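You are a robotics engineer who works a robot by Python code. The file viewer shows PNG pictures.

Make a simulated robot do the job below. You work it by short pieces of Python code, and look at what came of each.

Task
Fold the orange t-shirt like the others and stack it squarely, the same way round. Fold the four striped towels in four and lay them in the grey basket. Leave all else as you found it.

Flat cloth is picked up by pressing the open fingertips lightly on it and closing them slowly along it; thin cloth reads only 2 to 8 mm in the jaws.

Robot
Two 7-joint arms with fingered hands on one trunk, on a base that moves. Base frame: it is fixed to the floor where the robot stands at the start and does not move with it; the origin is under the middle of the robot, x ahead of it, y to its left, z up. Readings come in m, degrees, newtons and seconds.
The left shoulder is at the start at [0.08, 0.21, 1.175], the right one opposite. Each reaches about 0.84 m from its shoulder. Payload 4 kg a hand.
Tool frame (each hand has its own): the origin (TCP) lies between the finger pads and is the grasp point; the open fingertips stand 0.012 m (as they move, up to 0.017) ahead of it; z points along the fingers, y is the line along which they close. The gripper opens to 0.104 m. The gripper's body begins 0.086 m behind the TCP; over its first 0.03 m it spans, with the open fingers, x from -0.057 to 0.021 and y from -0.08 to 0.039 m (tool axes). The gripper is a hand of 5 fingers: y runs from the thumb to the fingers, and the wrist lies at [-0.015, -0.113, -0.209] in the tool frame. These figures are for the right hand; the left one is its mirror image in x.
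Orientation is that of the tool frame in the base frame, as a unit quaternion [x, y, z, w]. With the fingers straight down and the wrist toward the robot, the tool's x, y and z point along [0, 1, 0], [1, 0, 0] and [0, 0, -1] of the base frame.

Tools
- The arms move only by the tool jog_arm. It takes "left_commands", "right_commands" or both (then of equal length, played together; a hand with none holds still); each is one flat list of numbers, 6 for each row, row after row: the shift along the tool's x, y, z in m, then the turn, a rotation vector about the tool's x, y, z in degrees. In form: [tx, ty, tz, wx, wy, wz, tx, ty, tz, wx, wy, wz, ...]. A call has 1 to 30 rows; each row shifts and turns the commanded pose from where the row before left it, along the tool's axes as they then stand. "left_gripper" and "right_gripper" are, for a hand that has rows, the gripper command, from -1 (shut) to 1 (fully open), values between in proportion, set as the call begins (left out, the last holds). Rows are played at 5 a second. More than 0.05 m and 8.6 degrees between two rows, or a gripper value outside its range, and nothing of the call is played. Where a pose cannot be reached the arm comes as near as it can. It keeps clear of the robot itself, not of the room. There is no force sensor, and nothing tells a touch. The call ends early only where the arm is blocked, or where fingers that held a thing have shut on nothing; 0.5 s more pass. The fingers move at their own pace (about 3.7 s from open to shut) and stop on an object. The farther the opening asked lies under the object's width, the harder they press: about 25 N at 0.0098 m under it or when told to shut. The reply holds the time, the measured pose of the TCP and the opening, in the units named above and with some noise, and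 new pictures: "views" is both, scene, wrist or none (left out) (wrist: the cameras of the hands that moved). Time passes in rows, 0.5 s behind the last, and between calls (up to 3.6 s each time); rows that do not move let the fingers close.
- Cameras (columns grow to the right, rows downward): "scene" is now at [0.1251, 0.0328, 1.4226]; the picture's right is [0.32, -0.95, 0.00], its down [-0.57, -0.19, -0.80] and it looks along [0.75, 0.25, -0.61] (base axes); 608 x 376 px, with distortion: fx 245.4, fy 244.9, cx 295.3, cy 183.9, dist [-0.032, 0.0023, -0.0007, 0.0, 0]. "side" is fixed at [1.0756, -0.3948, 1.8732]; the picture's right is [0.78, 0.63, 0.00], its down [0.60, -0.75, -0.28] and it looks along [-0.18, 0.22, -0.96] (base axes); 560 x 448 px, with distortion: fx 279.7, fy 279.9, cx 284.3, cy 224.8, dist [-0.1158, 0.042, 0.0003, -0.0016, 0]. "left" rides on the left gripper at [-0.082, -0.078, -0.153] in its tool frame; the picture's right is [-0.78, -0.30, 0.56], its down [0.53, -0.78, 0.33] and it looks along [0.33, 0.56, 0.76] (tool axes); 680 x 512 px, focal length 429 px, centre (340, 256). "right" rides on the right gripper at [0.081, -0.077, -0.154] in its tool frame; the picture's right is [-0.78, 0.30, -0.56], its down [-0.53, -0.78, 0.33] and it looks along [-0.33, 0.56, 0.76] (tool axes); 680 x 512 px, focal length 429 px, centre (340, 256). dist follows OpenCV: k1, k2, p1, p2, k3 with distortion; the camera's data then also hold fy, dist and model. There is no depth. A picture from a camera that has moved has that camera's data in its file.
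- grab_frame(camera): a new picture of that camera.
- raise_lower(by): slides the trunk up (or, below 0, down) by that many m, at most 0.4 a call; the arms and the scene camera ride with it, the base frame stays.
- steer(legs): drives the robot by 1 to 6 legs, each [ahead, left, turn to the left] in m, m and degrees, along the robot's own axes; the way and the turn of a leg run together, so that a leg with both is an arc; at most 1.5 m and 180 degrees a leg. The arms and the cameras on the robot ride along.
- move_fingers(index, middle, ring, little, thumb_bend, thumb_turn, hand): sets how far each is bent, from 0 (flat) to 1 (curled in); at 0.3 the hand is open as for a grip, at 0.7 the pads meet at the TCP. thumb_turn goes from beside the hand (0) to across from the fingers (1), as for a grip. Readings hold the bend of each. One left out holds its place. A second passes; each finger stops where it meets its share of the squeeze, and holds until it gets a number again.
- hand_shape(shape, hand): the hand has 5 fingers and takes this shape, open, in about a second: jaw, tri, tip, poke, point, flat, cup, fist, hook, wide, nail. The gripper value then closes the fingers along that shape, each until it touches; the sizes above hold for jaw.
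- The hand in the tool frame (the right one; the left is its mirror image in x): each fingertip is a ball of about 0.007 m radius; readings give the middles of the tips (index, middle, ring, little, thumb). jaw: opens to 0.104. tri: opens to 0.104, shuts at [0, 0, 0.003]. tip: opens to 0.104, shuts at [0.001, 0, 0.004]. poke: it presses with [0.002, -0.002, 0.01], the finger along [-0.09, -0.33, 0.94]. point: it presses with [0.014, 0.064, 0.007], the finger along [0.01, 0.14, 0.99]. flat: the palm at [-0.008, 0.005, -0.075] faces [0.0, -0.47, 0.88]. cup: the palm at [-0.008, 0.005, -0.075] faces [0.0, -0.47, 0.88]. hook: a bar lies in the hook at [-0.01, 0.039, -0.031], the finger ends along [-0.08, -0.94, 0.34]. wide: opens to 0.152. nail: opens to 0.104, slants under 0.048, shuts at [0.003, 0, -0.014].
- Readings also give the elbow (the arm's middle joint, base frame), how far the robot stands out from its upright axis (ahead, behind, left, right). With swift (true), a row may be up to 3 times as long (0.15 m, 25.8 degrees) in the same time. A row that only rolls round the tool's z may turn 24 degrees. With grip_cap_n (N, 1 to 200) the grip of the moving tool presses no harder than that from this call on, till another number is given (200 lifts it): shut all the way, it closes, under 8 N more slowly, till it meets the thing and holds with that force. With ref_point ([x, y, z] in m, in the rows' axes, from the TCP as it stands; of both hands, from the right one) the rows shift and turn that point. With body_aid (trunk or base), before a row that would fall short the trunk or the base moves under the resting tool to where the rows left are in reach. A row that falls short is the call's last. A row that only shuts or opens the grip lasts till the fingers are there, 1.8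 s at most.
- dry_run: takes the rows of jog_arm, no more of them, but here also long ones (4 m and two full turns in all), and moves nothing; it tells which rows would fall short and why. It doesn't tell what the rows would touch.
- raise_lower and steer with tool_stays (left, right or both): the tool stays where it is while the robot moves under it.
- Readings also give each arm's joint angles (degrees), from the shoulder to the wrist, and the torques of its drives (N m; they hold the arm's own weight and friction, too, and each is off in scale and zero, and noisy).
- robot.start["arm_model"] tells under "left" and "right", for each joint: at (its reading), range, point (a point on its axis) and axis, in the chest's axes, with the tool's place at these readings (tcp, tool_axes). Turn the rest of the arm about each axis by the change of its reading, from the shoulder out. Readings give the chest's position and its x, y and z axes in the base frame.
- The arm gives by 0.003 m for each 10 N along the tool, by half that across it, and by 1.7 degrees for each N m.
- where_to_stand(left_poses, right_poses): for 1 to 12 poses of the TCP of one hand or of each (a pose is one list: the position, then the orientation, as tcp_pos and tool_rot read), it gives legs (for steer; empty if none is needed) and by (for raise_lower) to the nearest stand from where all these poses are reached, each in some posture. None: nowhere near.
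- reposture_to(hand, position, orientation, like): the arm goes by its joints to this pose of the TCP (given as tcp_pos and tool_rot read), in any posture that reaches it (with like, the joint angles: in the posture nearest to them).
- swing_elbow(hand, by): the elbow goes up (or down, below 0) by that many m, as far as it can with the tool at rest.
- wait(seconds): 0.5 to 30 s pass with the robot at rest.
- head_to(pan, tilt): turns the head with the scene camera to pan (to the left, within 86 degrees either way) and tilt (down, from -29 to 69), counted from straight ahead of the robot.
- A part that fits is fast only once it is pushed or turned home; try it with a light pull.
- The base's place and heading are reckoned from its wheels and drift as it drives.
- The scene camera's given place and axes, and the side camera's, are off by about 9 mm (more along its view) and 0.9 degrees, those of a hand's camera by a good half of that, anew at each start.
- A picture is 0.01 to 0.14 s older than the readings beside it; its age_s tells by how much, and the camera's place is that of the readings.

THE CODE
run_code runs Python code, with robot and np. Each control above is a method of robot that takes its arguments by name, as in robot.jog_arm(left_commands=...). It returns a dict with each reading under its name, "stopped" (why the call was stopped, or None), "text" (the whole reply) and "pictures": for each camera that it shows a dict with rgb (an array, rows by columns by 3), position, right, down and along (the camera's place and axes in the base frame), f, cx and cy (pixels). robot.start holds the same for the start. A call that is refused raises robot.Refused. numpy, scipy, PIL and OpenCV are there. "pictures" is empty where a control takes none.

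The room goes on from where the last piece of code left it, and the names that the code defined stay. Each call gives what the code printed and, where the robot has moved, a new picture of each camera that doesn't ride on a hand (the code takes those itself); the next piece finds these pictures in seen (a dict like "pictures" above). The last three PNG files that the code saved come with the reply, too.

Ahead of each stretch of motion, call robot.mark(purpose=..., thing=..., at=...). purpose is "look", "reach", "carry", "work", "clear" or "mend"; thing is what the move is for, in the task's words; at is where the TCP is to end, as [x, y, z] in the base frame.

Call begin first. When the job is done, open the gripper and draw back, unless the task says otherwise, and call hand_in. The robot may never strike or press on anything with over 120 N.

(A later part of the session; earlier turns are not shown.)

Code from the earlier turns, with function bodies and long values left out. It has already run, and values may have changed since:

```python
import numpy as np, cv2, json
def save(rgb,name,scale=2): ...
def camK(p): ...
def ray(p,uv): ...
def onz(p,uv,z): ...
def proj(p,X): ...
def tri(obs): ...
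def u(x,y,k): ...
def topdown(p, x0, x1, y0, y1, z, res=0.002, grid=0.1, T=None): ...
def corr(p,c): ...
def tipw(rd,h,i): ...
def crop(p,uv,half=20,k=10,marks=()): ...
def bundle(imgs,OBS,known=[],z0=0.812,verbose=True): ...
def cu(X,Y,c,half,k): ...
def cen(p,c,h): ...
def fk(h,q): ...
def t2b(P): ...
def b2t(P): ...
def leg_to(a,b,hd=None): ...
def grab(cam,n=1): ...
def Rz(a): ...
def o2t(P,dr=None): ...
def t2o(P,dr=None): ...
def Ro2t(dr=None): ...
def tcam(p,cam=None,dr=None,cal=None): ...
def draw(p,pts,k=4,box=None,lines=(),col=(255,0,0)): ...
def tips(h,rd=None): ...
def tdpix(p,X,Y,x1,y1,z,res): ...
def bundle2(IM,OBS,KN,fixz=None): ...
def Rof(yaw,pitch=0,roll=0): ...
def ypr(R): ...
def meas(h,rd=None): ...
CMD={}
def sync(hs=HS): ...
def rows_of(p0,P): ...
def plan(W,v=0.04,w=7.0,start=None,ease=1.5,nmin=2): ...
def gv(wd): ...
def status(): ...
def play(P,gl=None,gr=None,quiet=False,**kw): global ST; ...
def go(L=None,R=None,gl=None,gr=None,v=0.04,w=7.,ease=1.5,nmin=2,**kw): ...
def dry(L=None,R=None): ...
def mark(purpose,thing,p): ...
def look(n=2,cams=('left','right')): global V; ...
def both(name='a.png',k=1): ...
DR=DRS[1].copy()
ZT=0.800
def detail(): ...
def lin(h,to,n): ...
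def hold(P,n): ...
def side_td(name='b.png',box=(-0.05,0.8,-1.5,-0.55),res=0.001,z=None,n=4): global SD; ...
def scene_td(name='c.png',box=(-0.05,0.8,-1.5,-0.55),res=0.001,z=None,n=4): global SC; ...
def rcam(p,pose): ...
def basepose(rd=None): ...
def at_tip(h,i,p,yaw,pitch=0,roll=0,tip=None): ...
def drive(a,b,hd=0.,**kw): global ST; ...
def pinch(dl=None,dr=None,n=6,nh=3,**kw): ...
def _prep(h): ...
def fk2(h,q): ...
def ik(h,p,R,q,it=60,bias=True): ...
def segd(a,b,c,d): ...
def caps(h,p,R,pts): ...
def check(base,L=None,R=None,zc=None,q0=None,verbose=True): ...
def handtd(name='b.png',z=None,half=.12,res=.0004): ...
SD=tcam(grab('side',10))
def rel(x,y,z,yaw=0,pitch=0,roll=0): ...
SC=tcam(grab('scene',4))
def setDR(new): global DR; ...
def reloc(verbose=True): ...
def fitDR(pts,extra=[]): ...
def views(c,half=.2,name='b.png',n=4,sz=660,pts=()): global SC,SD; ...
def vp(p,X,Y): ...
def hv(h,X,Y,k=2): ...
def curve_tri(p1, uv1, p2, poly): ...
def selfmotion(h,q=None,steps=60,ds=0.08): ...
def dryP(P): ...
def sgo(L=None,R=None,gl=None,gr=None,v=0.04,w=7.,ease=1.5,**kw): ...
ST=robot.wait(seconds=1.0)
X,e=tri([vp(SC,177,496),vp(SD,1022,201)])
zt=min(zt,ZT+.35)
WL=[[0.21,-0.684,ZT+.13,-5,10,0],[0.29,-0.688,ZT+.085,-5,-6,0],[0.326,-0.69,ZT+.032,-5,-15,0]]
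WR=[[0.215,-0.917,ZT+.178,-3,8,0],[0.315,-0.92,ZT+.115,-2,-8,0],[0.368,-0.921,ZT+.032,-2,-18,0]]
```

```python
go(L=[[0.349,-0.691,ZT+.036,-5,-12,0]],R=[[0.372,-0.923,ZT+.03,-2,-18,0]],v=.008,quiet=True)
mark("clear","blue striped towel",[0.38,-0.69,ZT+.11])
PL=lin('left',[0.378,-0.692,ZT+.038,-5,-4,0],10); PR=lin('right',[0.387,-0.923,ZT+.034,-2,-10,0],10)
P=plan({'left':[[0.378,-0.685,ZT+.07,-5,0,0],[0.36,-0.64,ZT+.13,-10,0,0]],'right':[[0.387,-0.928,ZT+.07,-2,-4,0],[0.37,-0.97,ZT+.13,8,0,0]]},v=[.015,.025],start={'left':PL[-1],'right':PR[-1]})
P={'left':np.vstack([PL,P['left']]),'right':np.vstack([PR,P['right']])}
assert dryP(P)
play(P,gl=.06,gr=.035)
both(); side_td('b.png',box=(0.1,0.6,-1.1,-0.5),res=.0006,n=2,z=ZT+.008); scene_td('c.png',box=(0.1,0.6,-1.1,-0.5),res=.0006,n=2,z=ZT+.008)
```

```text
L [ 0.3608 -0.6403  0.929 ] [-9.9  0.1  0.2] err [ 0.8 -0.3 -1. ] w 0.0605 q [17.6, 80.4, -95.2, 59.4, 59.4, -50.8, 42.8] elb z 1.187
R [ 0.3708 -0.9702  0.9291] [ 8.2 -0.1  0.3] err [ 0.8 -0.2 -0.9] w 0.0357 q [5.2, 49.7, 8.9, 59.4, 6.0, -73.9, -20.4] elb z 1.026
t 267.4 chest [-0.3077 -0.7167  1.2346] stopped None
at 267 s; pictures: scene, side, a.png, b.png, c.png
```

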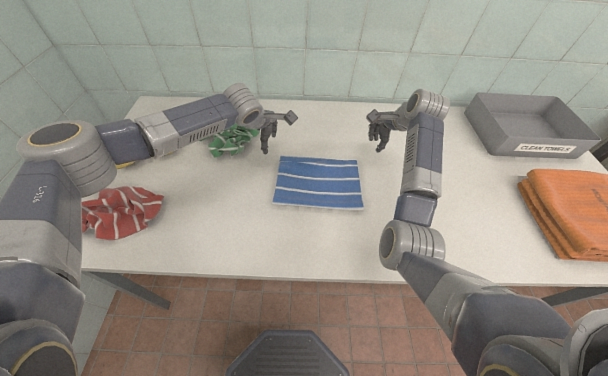

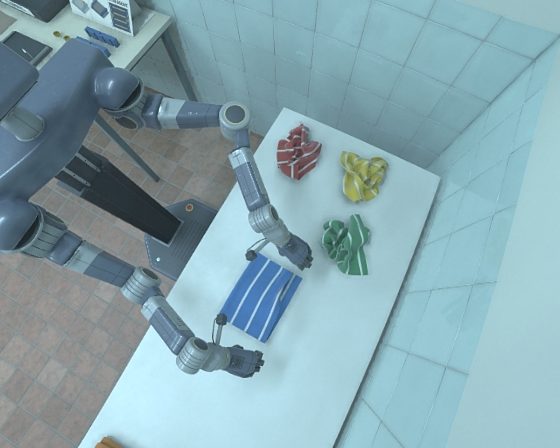

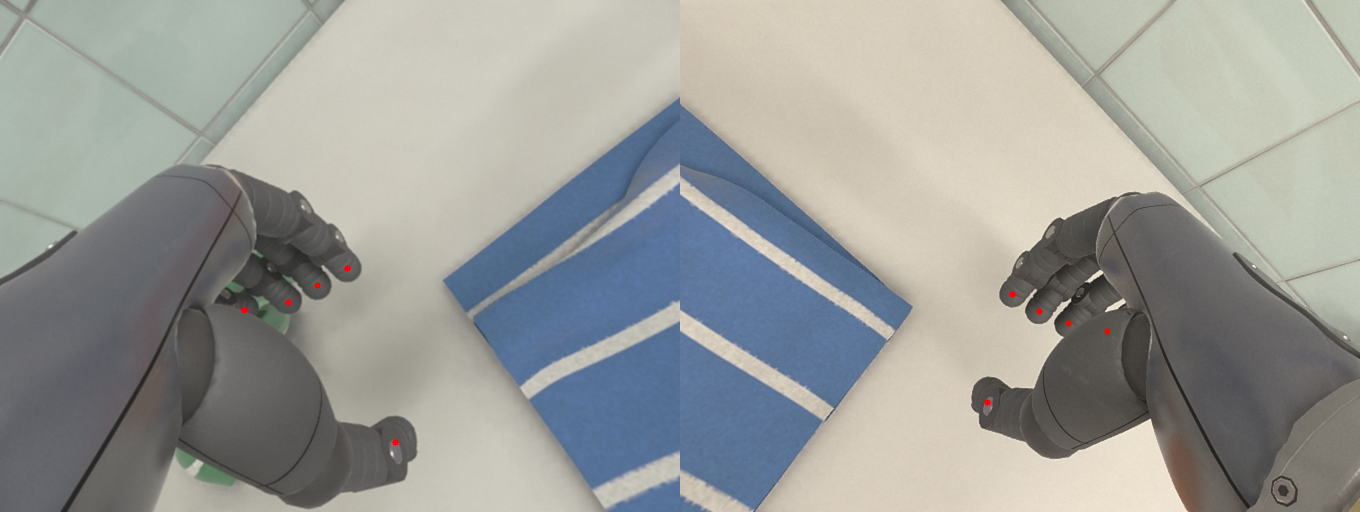

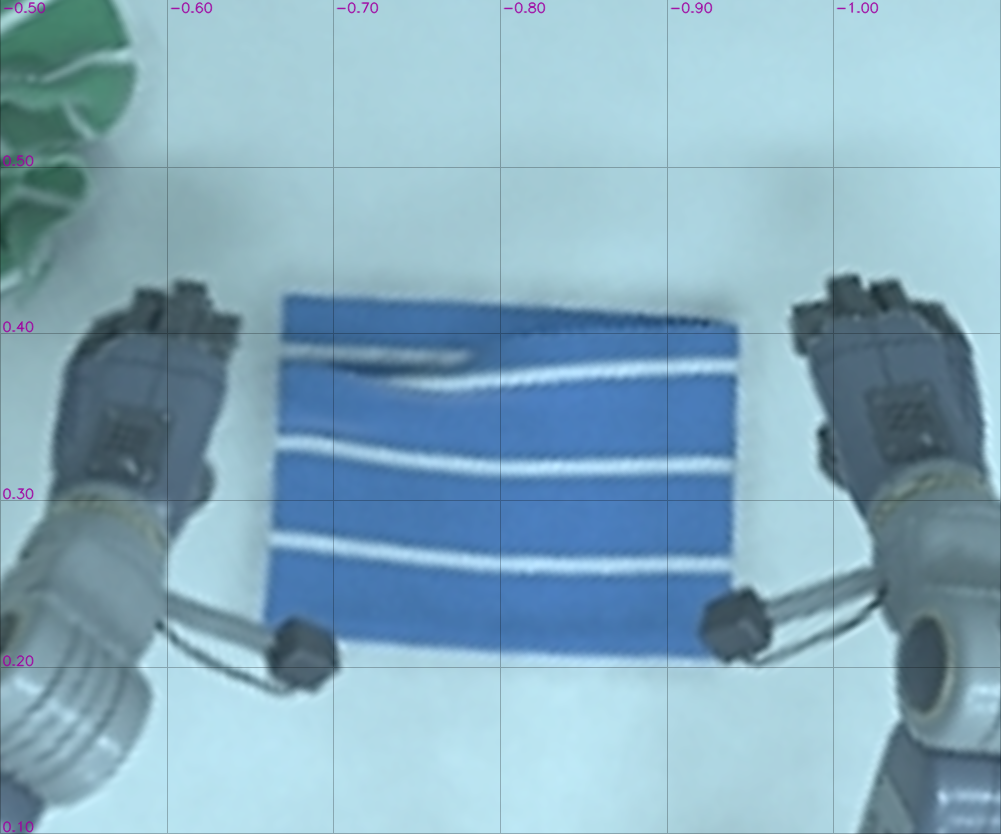

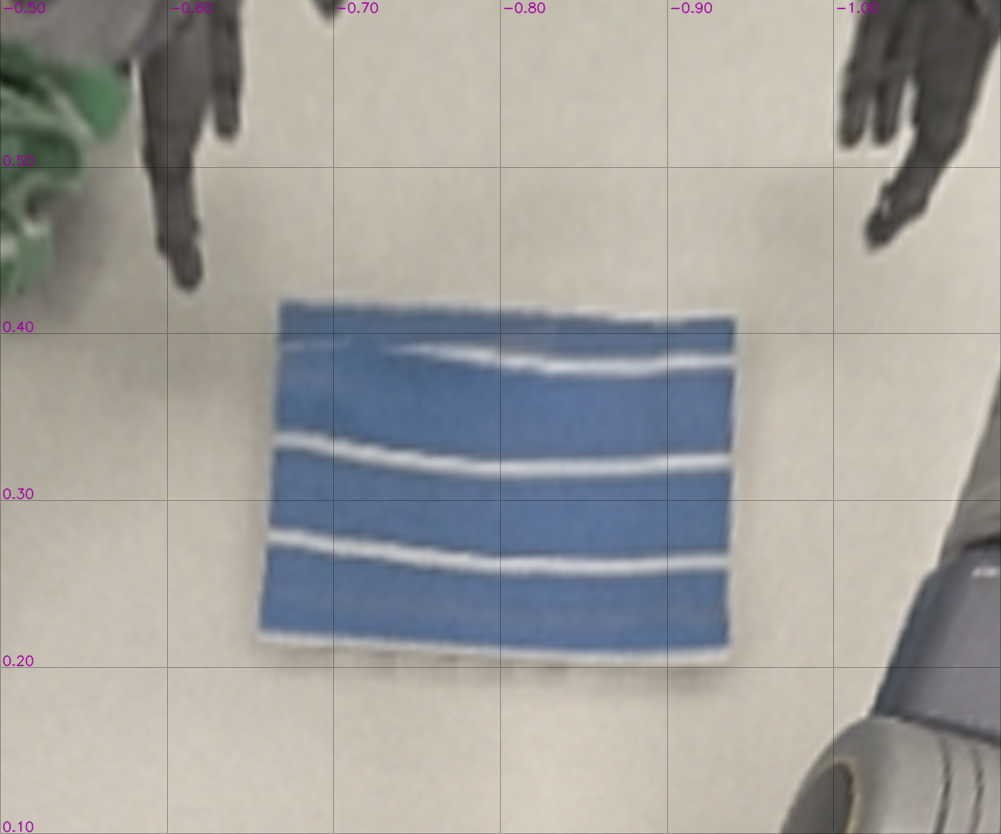

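```python
mark("mend","blue striped towel",[0.35,-0.672,ZT+.03])
sgo(L=[[0.355,-0.635,ZT+.10,-45,0,0],[0.35,-0.655,ZT+.065,-82,0,0]],gl=.04,v=.02)
look(3); save(draw(V['left'],tips('left'),2),'a.png',1)
save(topdown(V['left'],0.25,0.45,-0.80,-0.60,ZT+.008,res=.00025,grid=.05),'b.png',1)
```

```text
['left hand would fall short: row 12 (row 12: joint 4 at its end (1 is at the shoulder); short by 0.004 m and 2.0 degrees; the last pose is in reach with the trunk moved by -0.05 m; with body_aid the robot looks for a place from which the rows are in reach)']
Traceback (most recent call last):
  File "code73", line 3, in <module>
    sgo(L=[[0.355,-0.635,ZT+.10,-45,0,0],[0.35,-0.655,ZT+.065,-82,0,0]],gl=.04,v=.02)
    ~~~^^^^^^^^^^^^^^^^^^^^^^^^^^^^^^^^^^^^^^^^^^^^^^^^^^^^^^^^^^^^^^^^^^^^^^^^^^^^^^
  File "code65", line 9, in sgo
    assert dryP(P),'not in reach'
           ~~~~^^^
AssertionError: not in reach
at 267 s; pictures: scene, side
```

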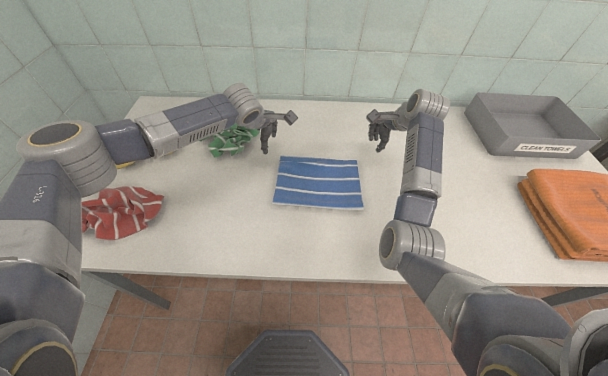

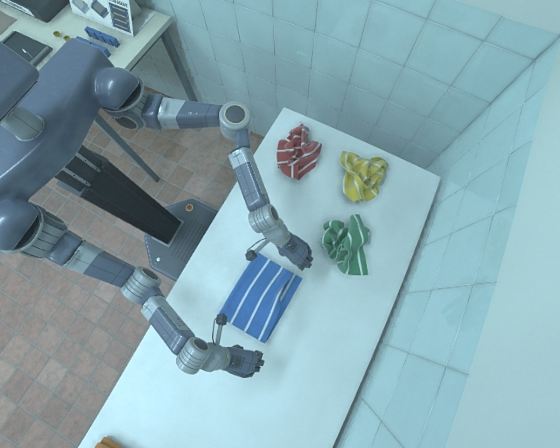

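```python
drive(-0.17,-0.79,0,tool_stays='both')
setDR(fitDR(reloc())); print(DR)
sgo(L=[[0.355,-0.635,ZT+.10,-45,0,0],[0.35,-0.65,ZT+.065,-85,0,0]],gl=.04,v=.02)
look(3); save(draw(V['left'],tips('left'),2),'a.png',1)
save(topdown(V['left'],0.25,0.45,-0.80,-0.60,ZT+.008,res=.00025,grid=.05),'b.png',1)
```

```text
base [-0.1757 -0.7873  0.0004] None
L [ 0.357  -0.6372  0.9292] [-9.9  0.   0.2] err [0. 0. 0.] w 0.0605 q [47.1, 79.3, -101.5, 99.9, 46.5, -56.7, 56.5] elb z 1.184
R [ 0.3673 -0.9672  0.9291] [7.9 0.1 0.3] err [0. 0. 0.] w 0.0357 q [-4.9, 25.8, 6.2, 98.1, 3.2, -87.0, -8.3] elb z 0.957
t 271.5 chest [-0.1733 -0.7905  1.2352] stopped None
[0.0013 0.0005 0.0003]
L [ 0.3503 -0.6503  0.8648] [-85.    0.2  -0.1] err [ 0.3 -0.3 -0.2] w 0.0398 q [41.6, 70.5, -96.4, 67.5, 109.6, -59.6, -70.0] elb z 1.137
R [ 0.3701 -0.968   0.9293] [7.9 0.1 0.3] err [-0.1 -0.1  0.2] w 0.0357 q [-4.9, 25.8, 6.2, 98.2, 3.2, -87.1, -8.3] elb z 0.956
t 274.6 chest [-0.1703 -0.7907  1.2352] stopped None
at 275 s; pictures: scene, side, a.png, b.png
```

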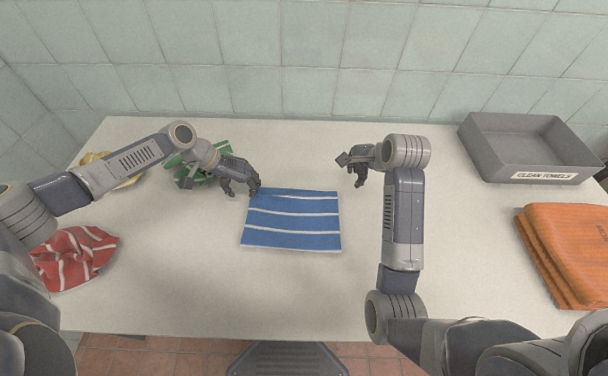

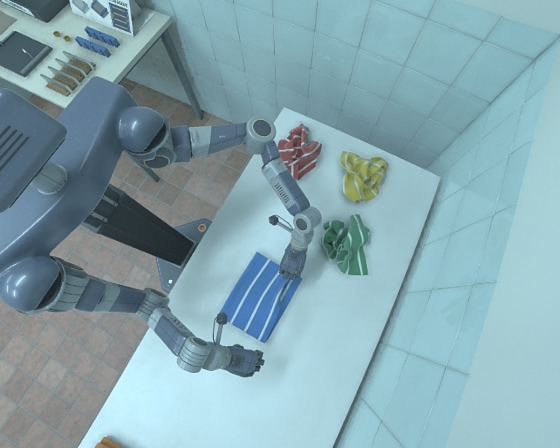

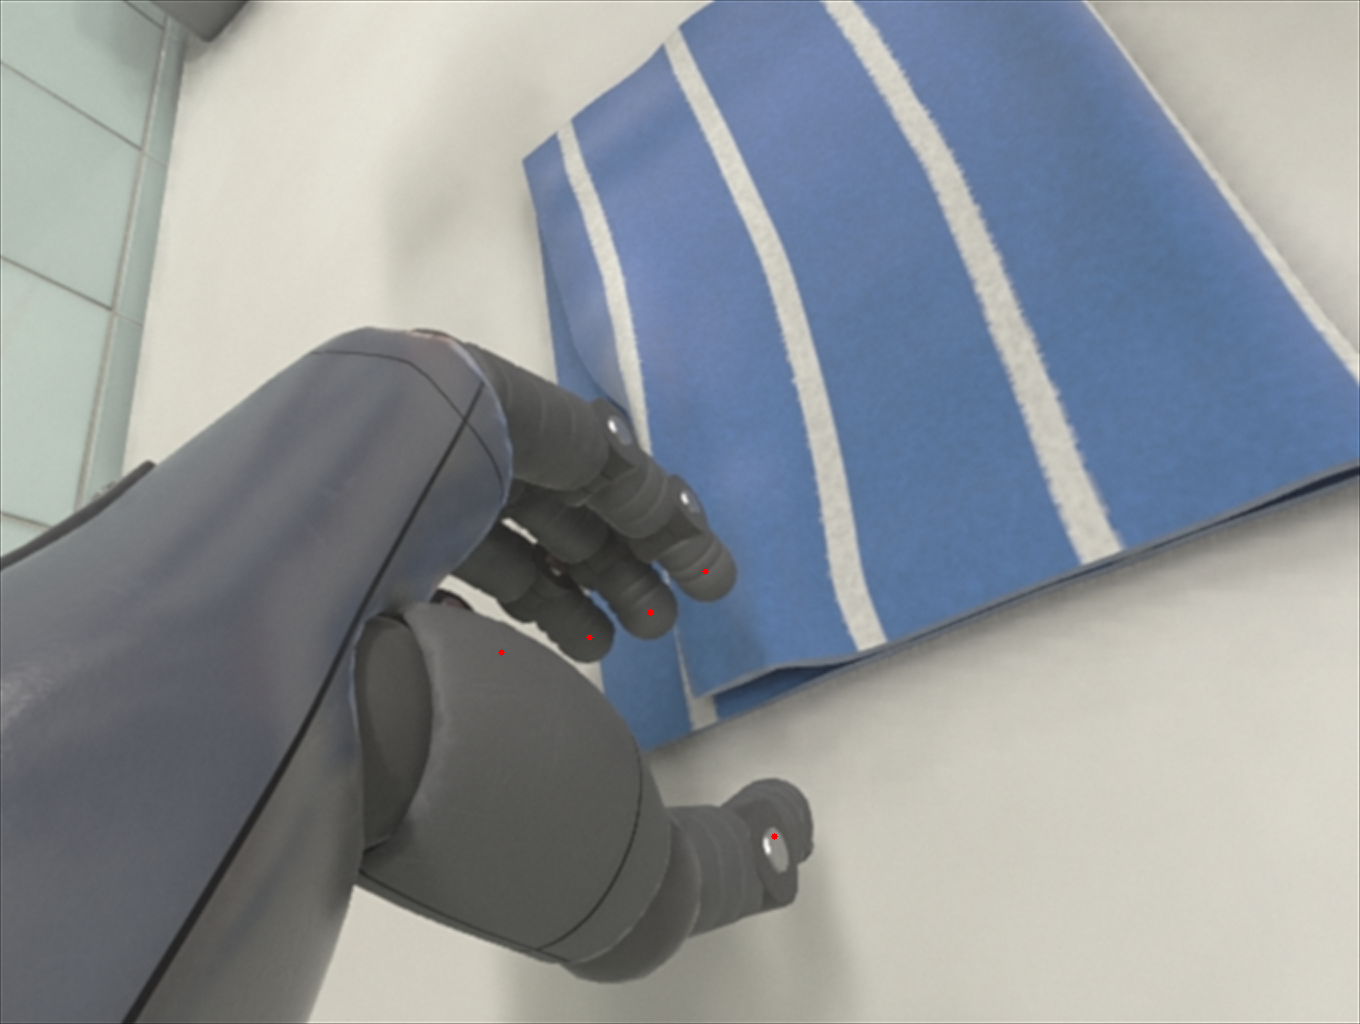

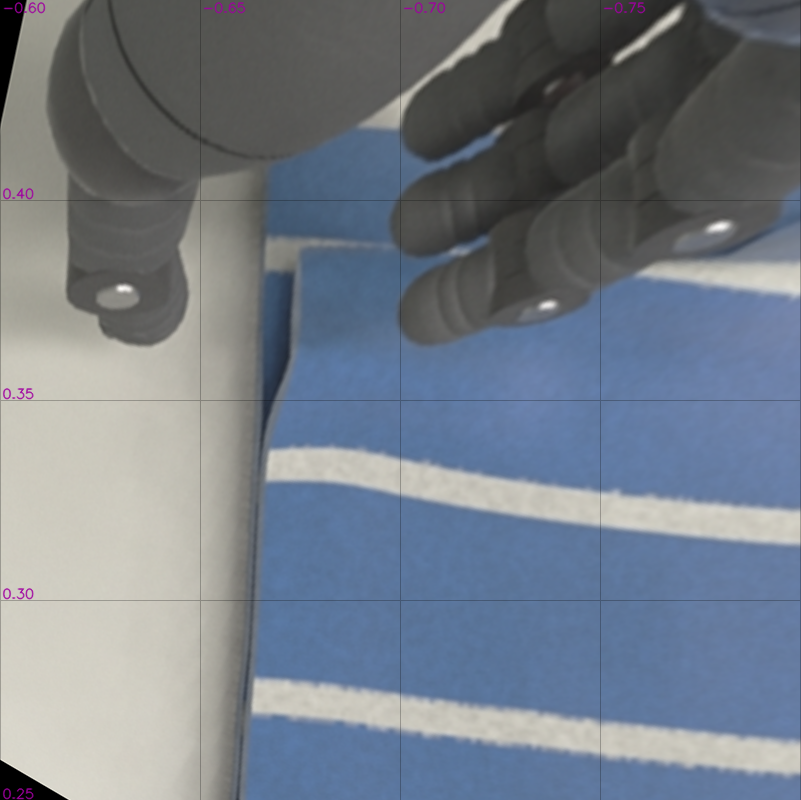

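```python
status()
look(2)
both('/tmp/h.png') if False else None
```

```text
L [ 0.3503 -0.6503  0.8648] [-85.    0.2  -0.1] err [ 0.3 -0.3 -0.2] w 0.0398 q [41.6, 70.5, -96.4, 67.5, 109.6, -59.6, -70.0] elb z 1.137
R [ 0.3701 -0.968   0.9293] [7.9 0.1 0.3] err [-0.1 -0.1  0.2] w 0.0357 q [-4.9, 25.8, 6.2, 98.2, 3.2, -87.1, -8.3] elb z 0.956
t 274.6 chest [-0.1703 -0.7907  1.2352] stopped None
at 275 s; pictures: none, as the robot has not moved
```

```python
both('a.png')
side_td('b.png',box=(0.0,0.8,-1.1,0.05),res=0.001)
views((0.33,-0.74,ZT),0.2,'c.png')
```

```text
at 275 s; pictures: a.png, b.png, c.png
```

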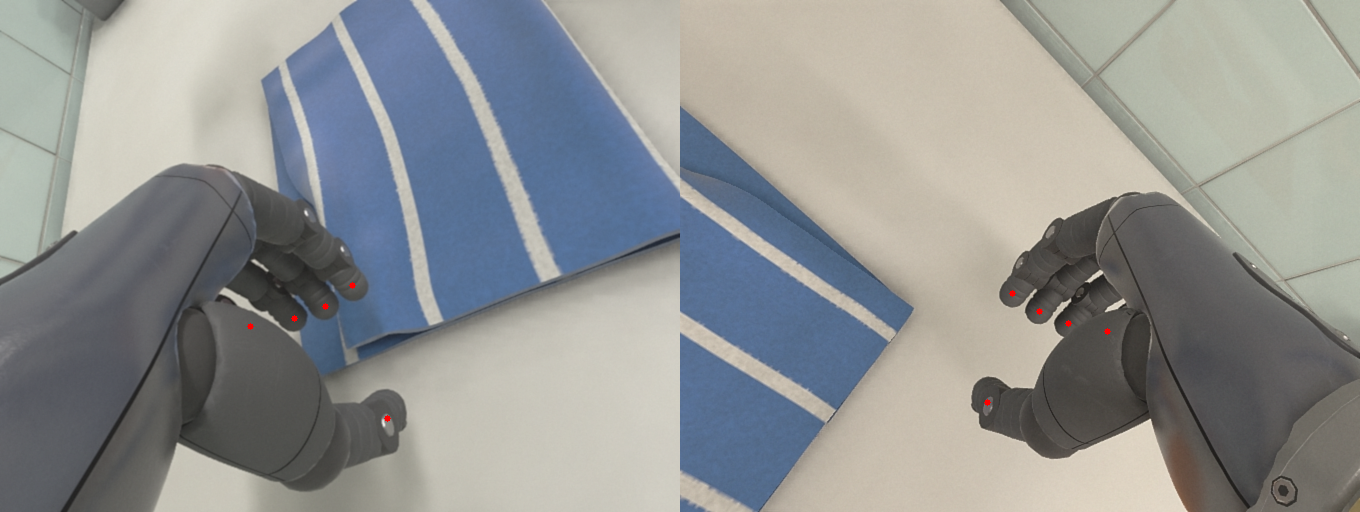

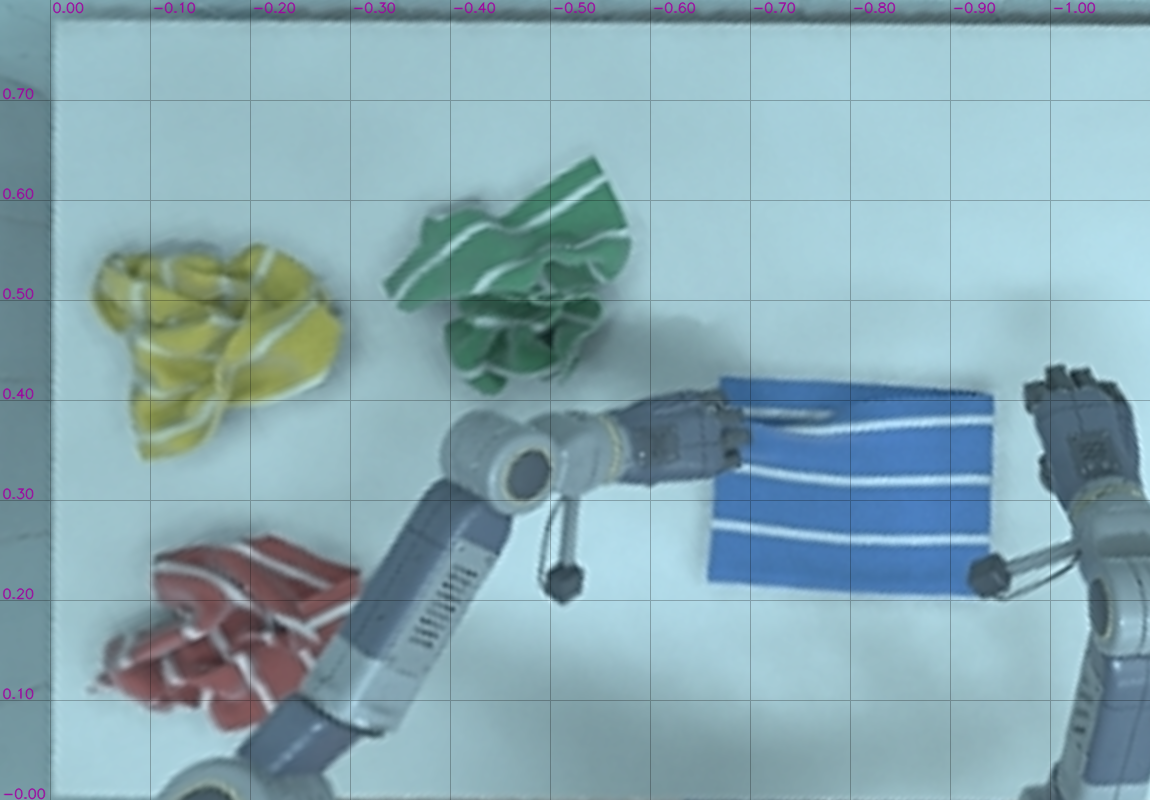

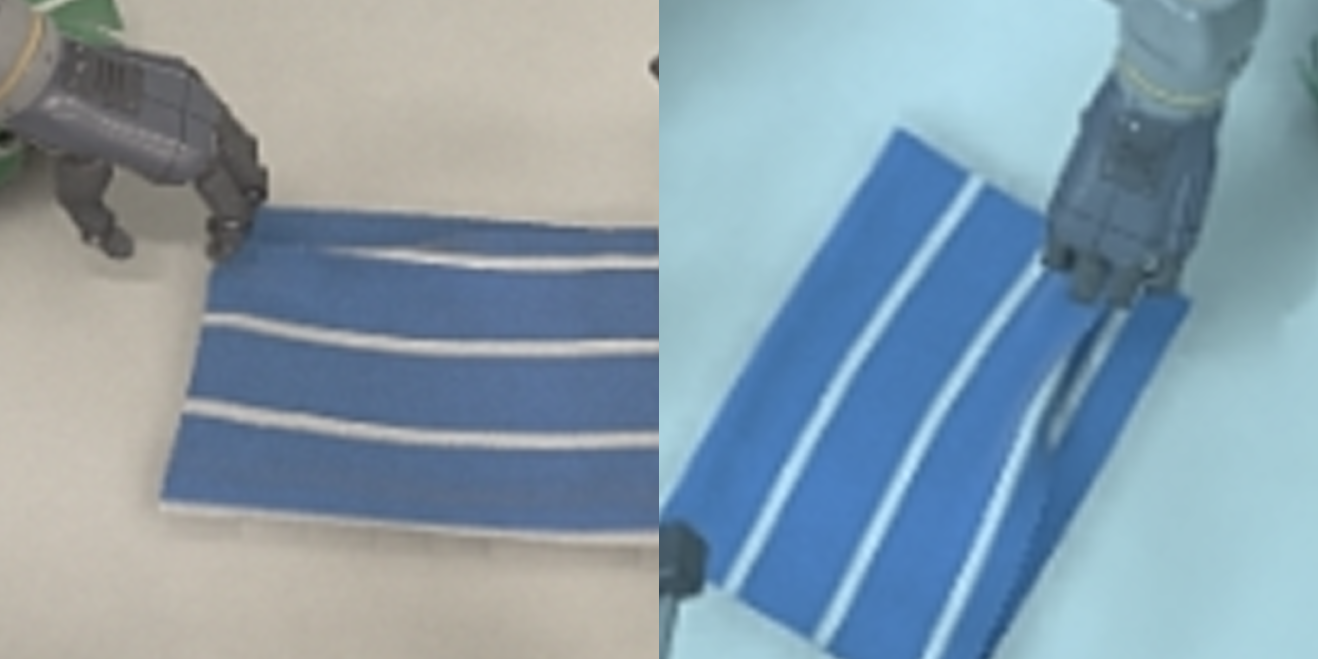

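```python
look(4)
p=V['left']
pts=[(a,b,ZT+.003) for a in (0.30,0.32,0.34,0.36,0.38,0.40,0.42) for b in (-0.65,-0.66,-0.67,-0.68)]
save(draw(p,pts,5,(280,240,500,440)),'a.png',1)
for uv in [(310,380),(358,361),(400,344),(440,328),(560,281),(680,240)]:
    print(uv,onz(p,uv,ZT+.003).round(4))
for uv in [(348,347),(380,335),(410,331),(440,322)]:
    print(uv,[onz(p,uv,ZT+z).round(4) for z in (.007,.012,.016)])
print(p['position'],tips('left'))
```

```text
(310, 380) [ 0.4205 -0.6692  0.803 ]
(358, 361) [ 0.3856 -0.6675  0.803 ]
(400, 344) [ 0.3581 -0.6663  0.803 ]
(440, 328) [ 0.3342 -0.6652  0.803 ]
(560, 281) [ 0.2734 -0.662   0.803 ]
(680, 240) [ 0.2263 -0.6571  0.803 ]
(348, 347) [array([ 0.3874, -0.676 ,  0.807 ]), array([ 0.3846, -0.6739,  0.812 ]), array([ 0.3824, -0.6723,  0.816 ])]
(380, 335) [array([ 0.3661, -0.6743,  0.807 ]), array([ 0.3638, -0.6722,  0.812 ]), array([ 0.362 , -0.6706,  0.816 ])]
(410, 331) [array([ 0.3488, -0.6691,  0.807 ]), array([ 0.3469, -0.6671,  0.812 ]), array([ 0.3454, -0.6656,  0.816 ])]
(440, 322) [array([ 0.3319, -0.6667,  0.807 ]), array([ 0.3304, -0.6648,  0.812 ]), array([ 0.3293, -0.6633,  0.816 ])]
[ 0.2729 -0.5903  1.012 ] [[ 0.3472 -0.6784  0.8615]
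 [ 0.3639 -0.6764  0.8607]
 [ 0.3792 -0.6762  0.8643]
 [ 0.3951 -0.6766  0.8768]
 [ 0.3483 -0.6214  0.8617]]
at 275 s; pictures: a.png
```

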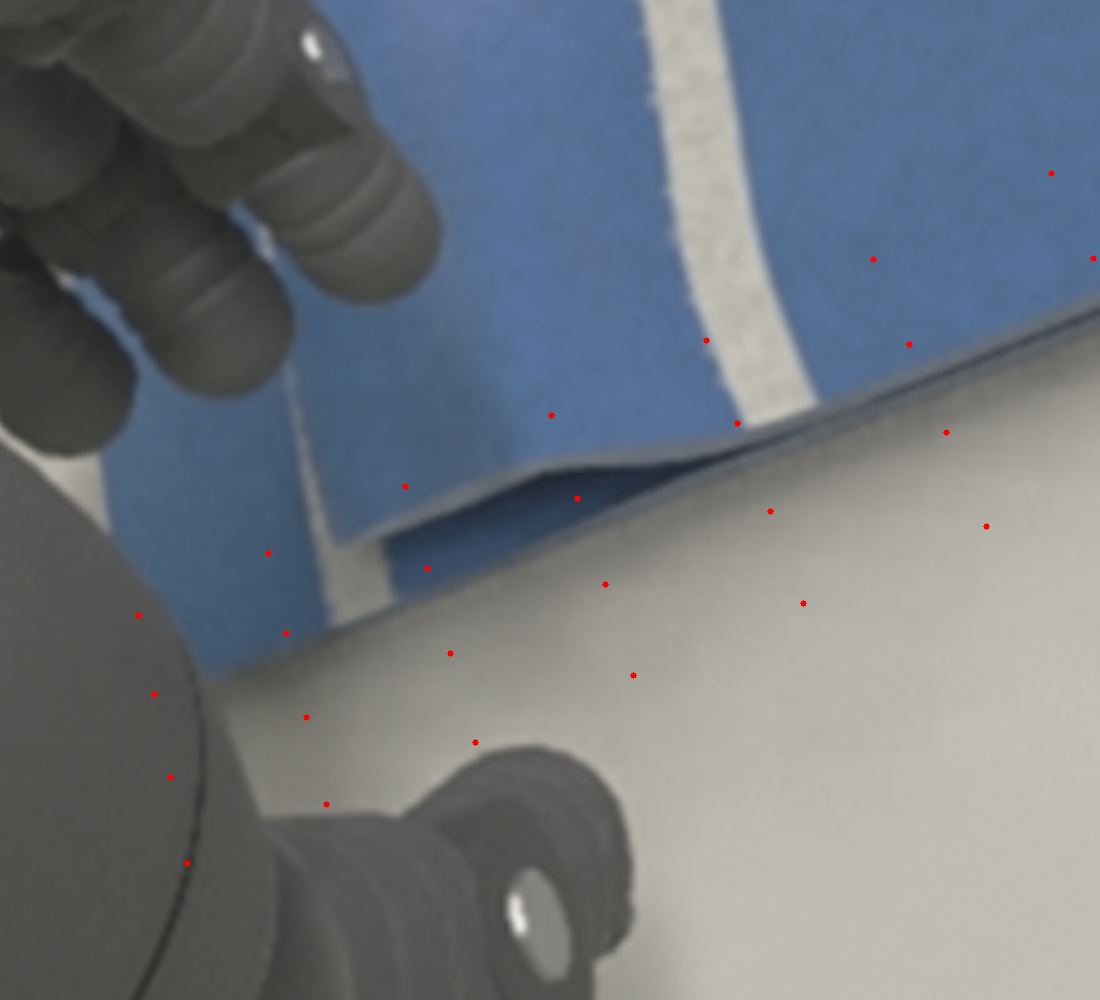

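```python
print(ST['left_fingertips'])
th=np.array(ST['left_fingertips'][4])
W=[at_tip('left',4,(0.361,-0.645,ZT+.016),-88,25),at_tip('left',4,(0.361,-0.657,ZT+.0092),-88,25),at_tip('left',4,(0.361,-0.668,ZT+.0095),-88,25),at_tip('left',4,(0.359,-0.683,ZT+.014),-88,25)]
print(np.round(W,4))
mark('mend','blue towel tucked corner',W[-1])
sgo(L=W,v=[.025,.008,.005,.005])
print(tips('left'))
look(3); save(draw(V['left'],tips('left'),3,(240,200,560,480)),'a.png',1)
views((0.35,-0.70,ZT),0.12,'c.png')
```

```text
[[-0.0055, 0.0277, 0.0034], [0.0113, 0.0272, 0.0042], [0.0266, 0.0283, 0.0005], [0.0424, 0.0301, -0.012], [0.0006, -0.029, 0.003]]
[[  0.3613  -0.67     0.831  -88.      25.       0.    ]
 [  0.3613  -0.682    0.8242 -88.      25.       0.    ]
 [  0.3613  -0.693    0.8245 -88.      25.       0.    ]
 [  0.3593  -0.708    0.829  -88.      25.       0.    ]]
L [ 0.3596 -0.708   0.8285] [-88.1  24.8   0.2] err [ 0.3 -0.  -0.5] w 0.0398 q [35.2, 54.1, -82.3, 47.7, 124.2, -66.6, -99.2] elb z 1.057
R [ 0.3701 -0.9681  0.9293] [7.9 0.1 0.3] err [-0.  -0.2  0.2] w 0.0357 q [-4.9, 25.8, 6.2, 98.2, 3.2, -87.2, -8.3] elb z 0.956
t 278.1 chest [-0.1703 -0.7908  1.2346] stopped None
[[ 0.355  -0.7348  0.837 ]
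 [ 0.3718 -0.7341  0.8361]
 [ 0.387  -0.733   0.84  ]
 [ 0.4027 -0.7289  0.8521]
 [ 0.3594 -0.683   0.8136]]
at 278 s; pictures: scene, side, a.png, c.png
```

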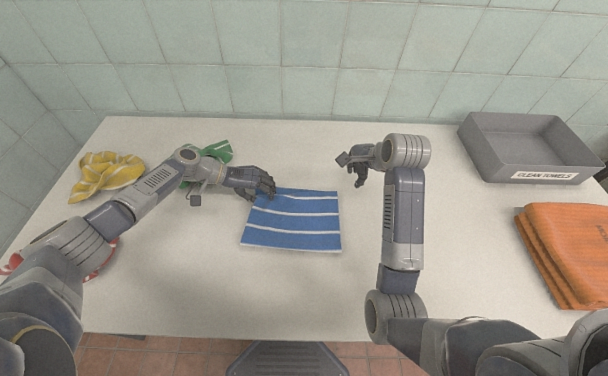

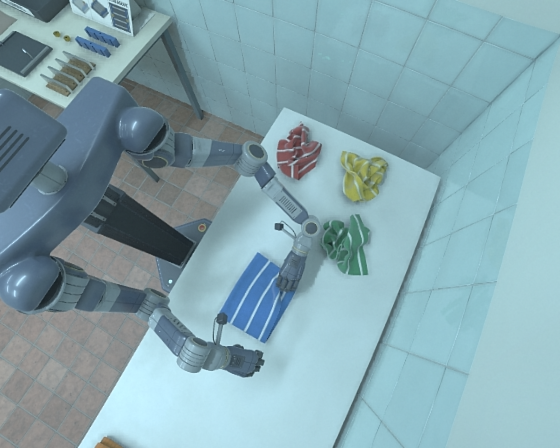

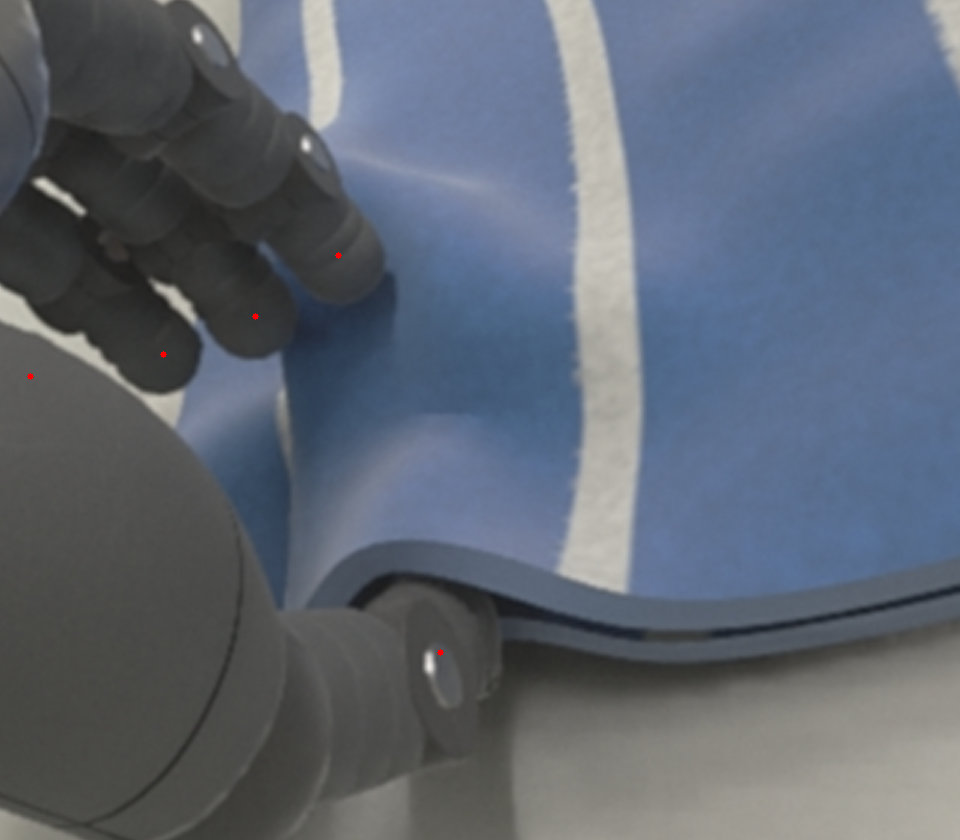

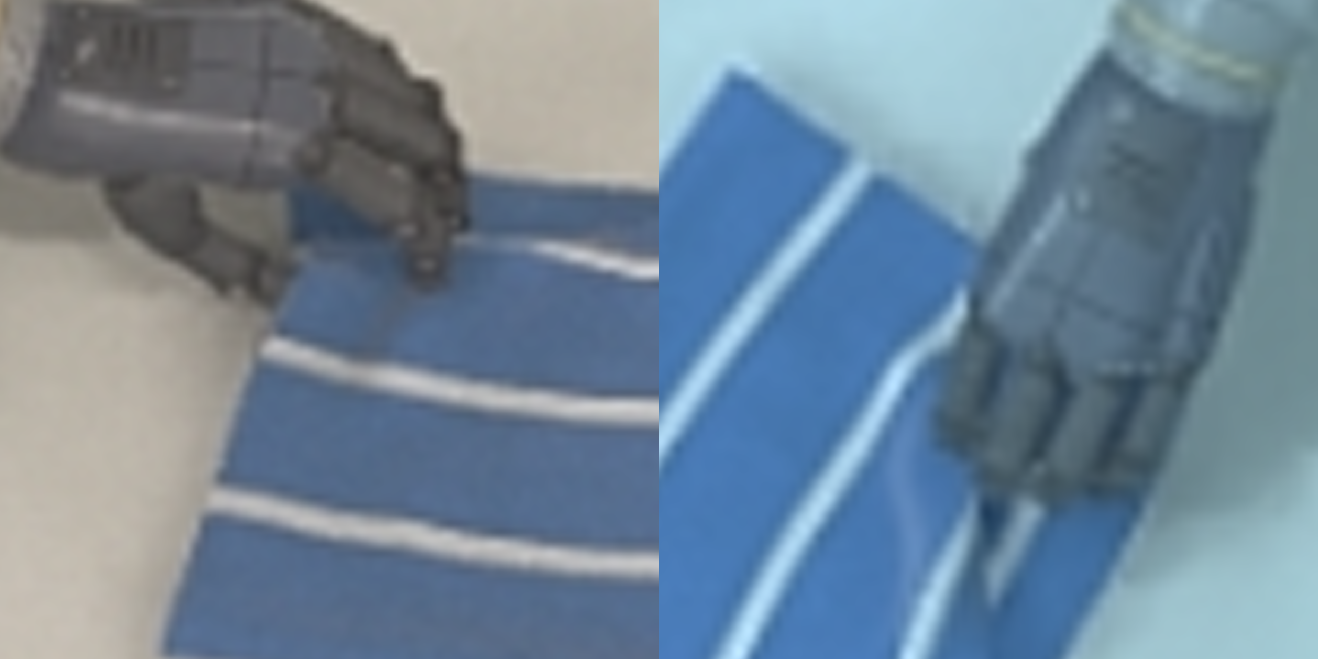

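```python
W=[at_tip('left',4,(0.358,-0.687,ZT+.027),-88,28)]
sgo(L=W,v=.004)
print(tips('left'))
look(3); save(draw(V['left'],tips('left'),3,(240,200,560,480)),'a.png',1)
views((0.35,-0.70,ZT),0.12,'c.png')
```

```text
L [ 0.3588 -0.7114  0.8431] [-88.2  27.9   0.3] err [ 0.6 -0.2 -0.2] w 0.0398 q [36.3, 54.1, -82.1, 48.9, 126.8, -67.4, -100.0] elb z 1.057
R [ 0.3701 -0.9681  0.9293] [7.9 0.1 0.3] err [-0.  -0.2  0.2] w 0.0357 q [-4.9, 25.8, 6.2, 98.2, 3.2, -87.1, -8.3] elb z 0.956
t 279.8 chest [-0.1702 -0.7909  1.2347] stopped None
[[ 0.3542 -0.7377  0.853 ]
 [ 0.371  -0.7371  0.8522]
 [ 0.3862 -0.7358  0.856 ]
 [ 0.4018 -0.731   0.868 ]
 [ 0.3587 -0.6872  0.8269]]
at 280 s; pictures: scene, side, a.png, c.png
```

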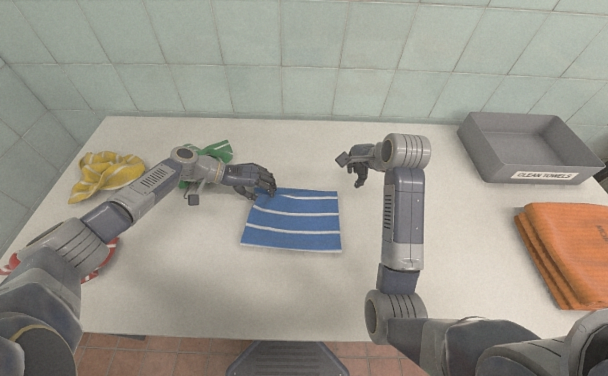

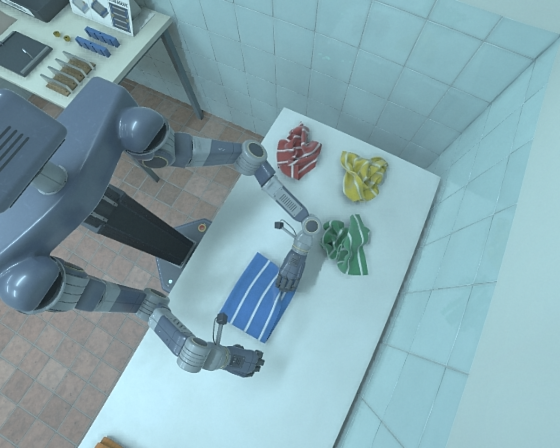

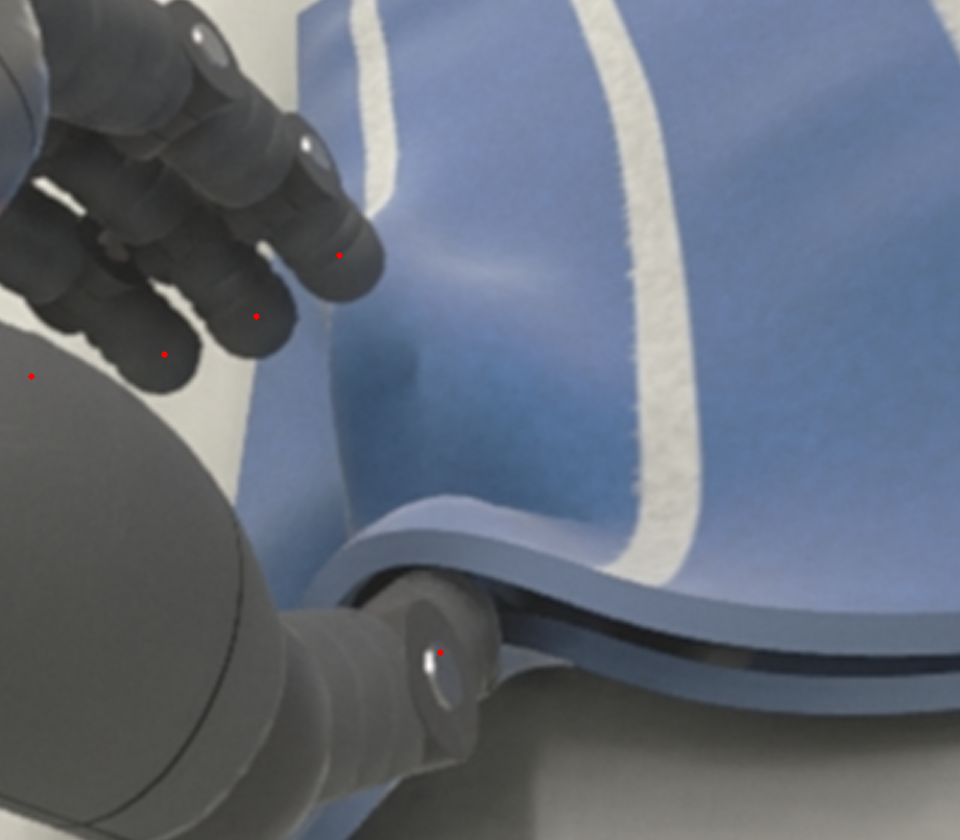

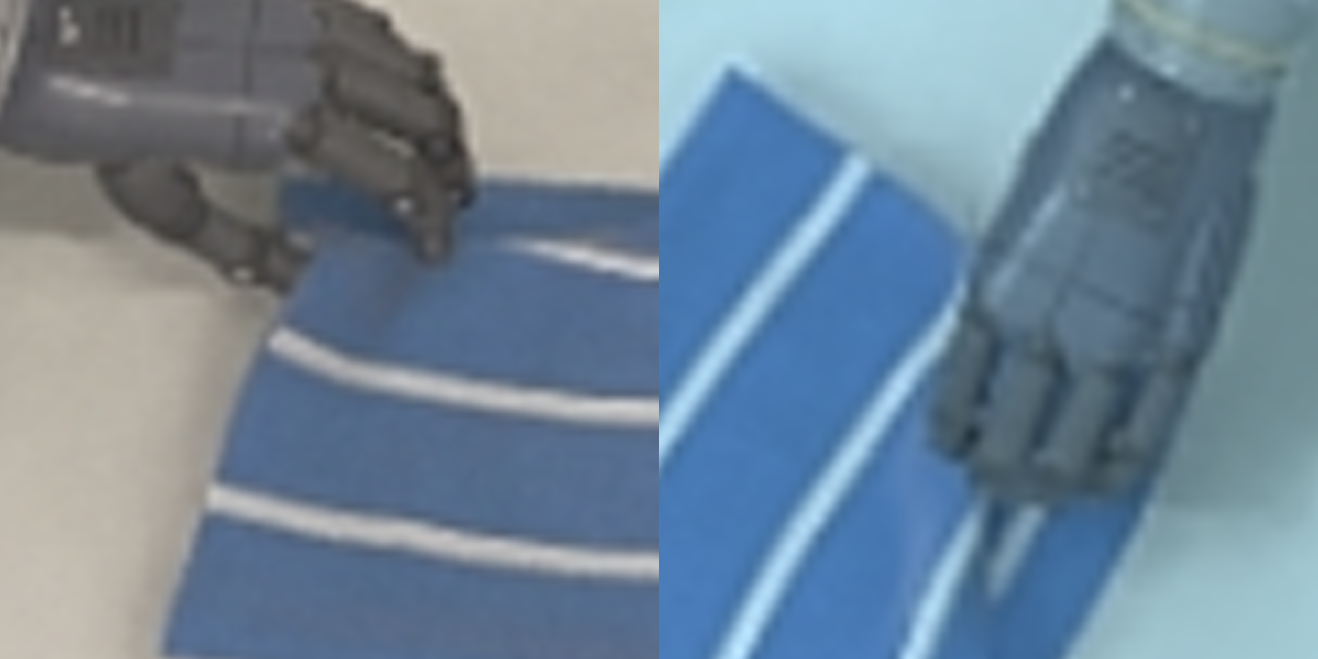

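```python
W=[at_tip('left',4,(0.357,-0.687,ZT+.037),-88,33)]
sgo(L=W,v=.004)
print(tips('left'))
look(3); save(draw(V['left'],tips('left'),3,(240,200,560,480)),'a.png',1)
views((0.35,-0.70,ZT),0.12,'c.png')
```

```text
L [ 0.3573 -0.7096  0.8557] [-87.9  32.8  -0.1] err [0.1 0.1 0.4] w 0.0398 q [37.0, 52.9, -79.4, 47.5, 129.3, -70.9, -102.3] elb z 1.051
R [ 0.37   -0.968   0.9294] [7.9 0.1 0.3] err [-0.1 -0.2  0.3] w 0.0357 q [-4.9, 25.8, 6.2, 98.2, 3.2, -87.1, -8.3] elb z 0.956
t 281.2 chest [-0.1704 -0.7908  1.2348] stopped None
[[ 0.3528 -0.7349  0.8679]
 [ 0.3695 -0.7343  0.8669]
 [ 0.3848 -0.7327  0.8706]
 [ 0.4004 -0.7269  0.882 ]
 [ 0.3571 -0.6869  0.8374]]
at 281 s; pictures: scene, side, a.png, c.png
```

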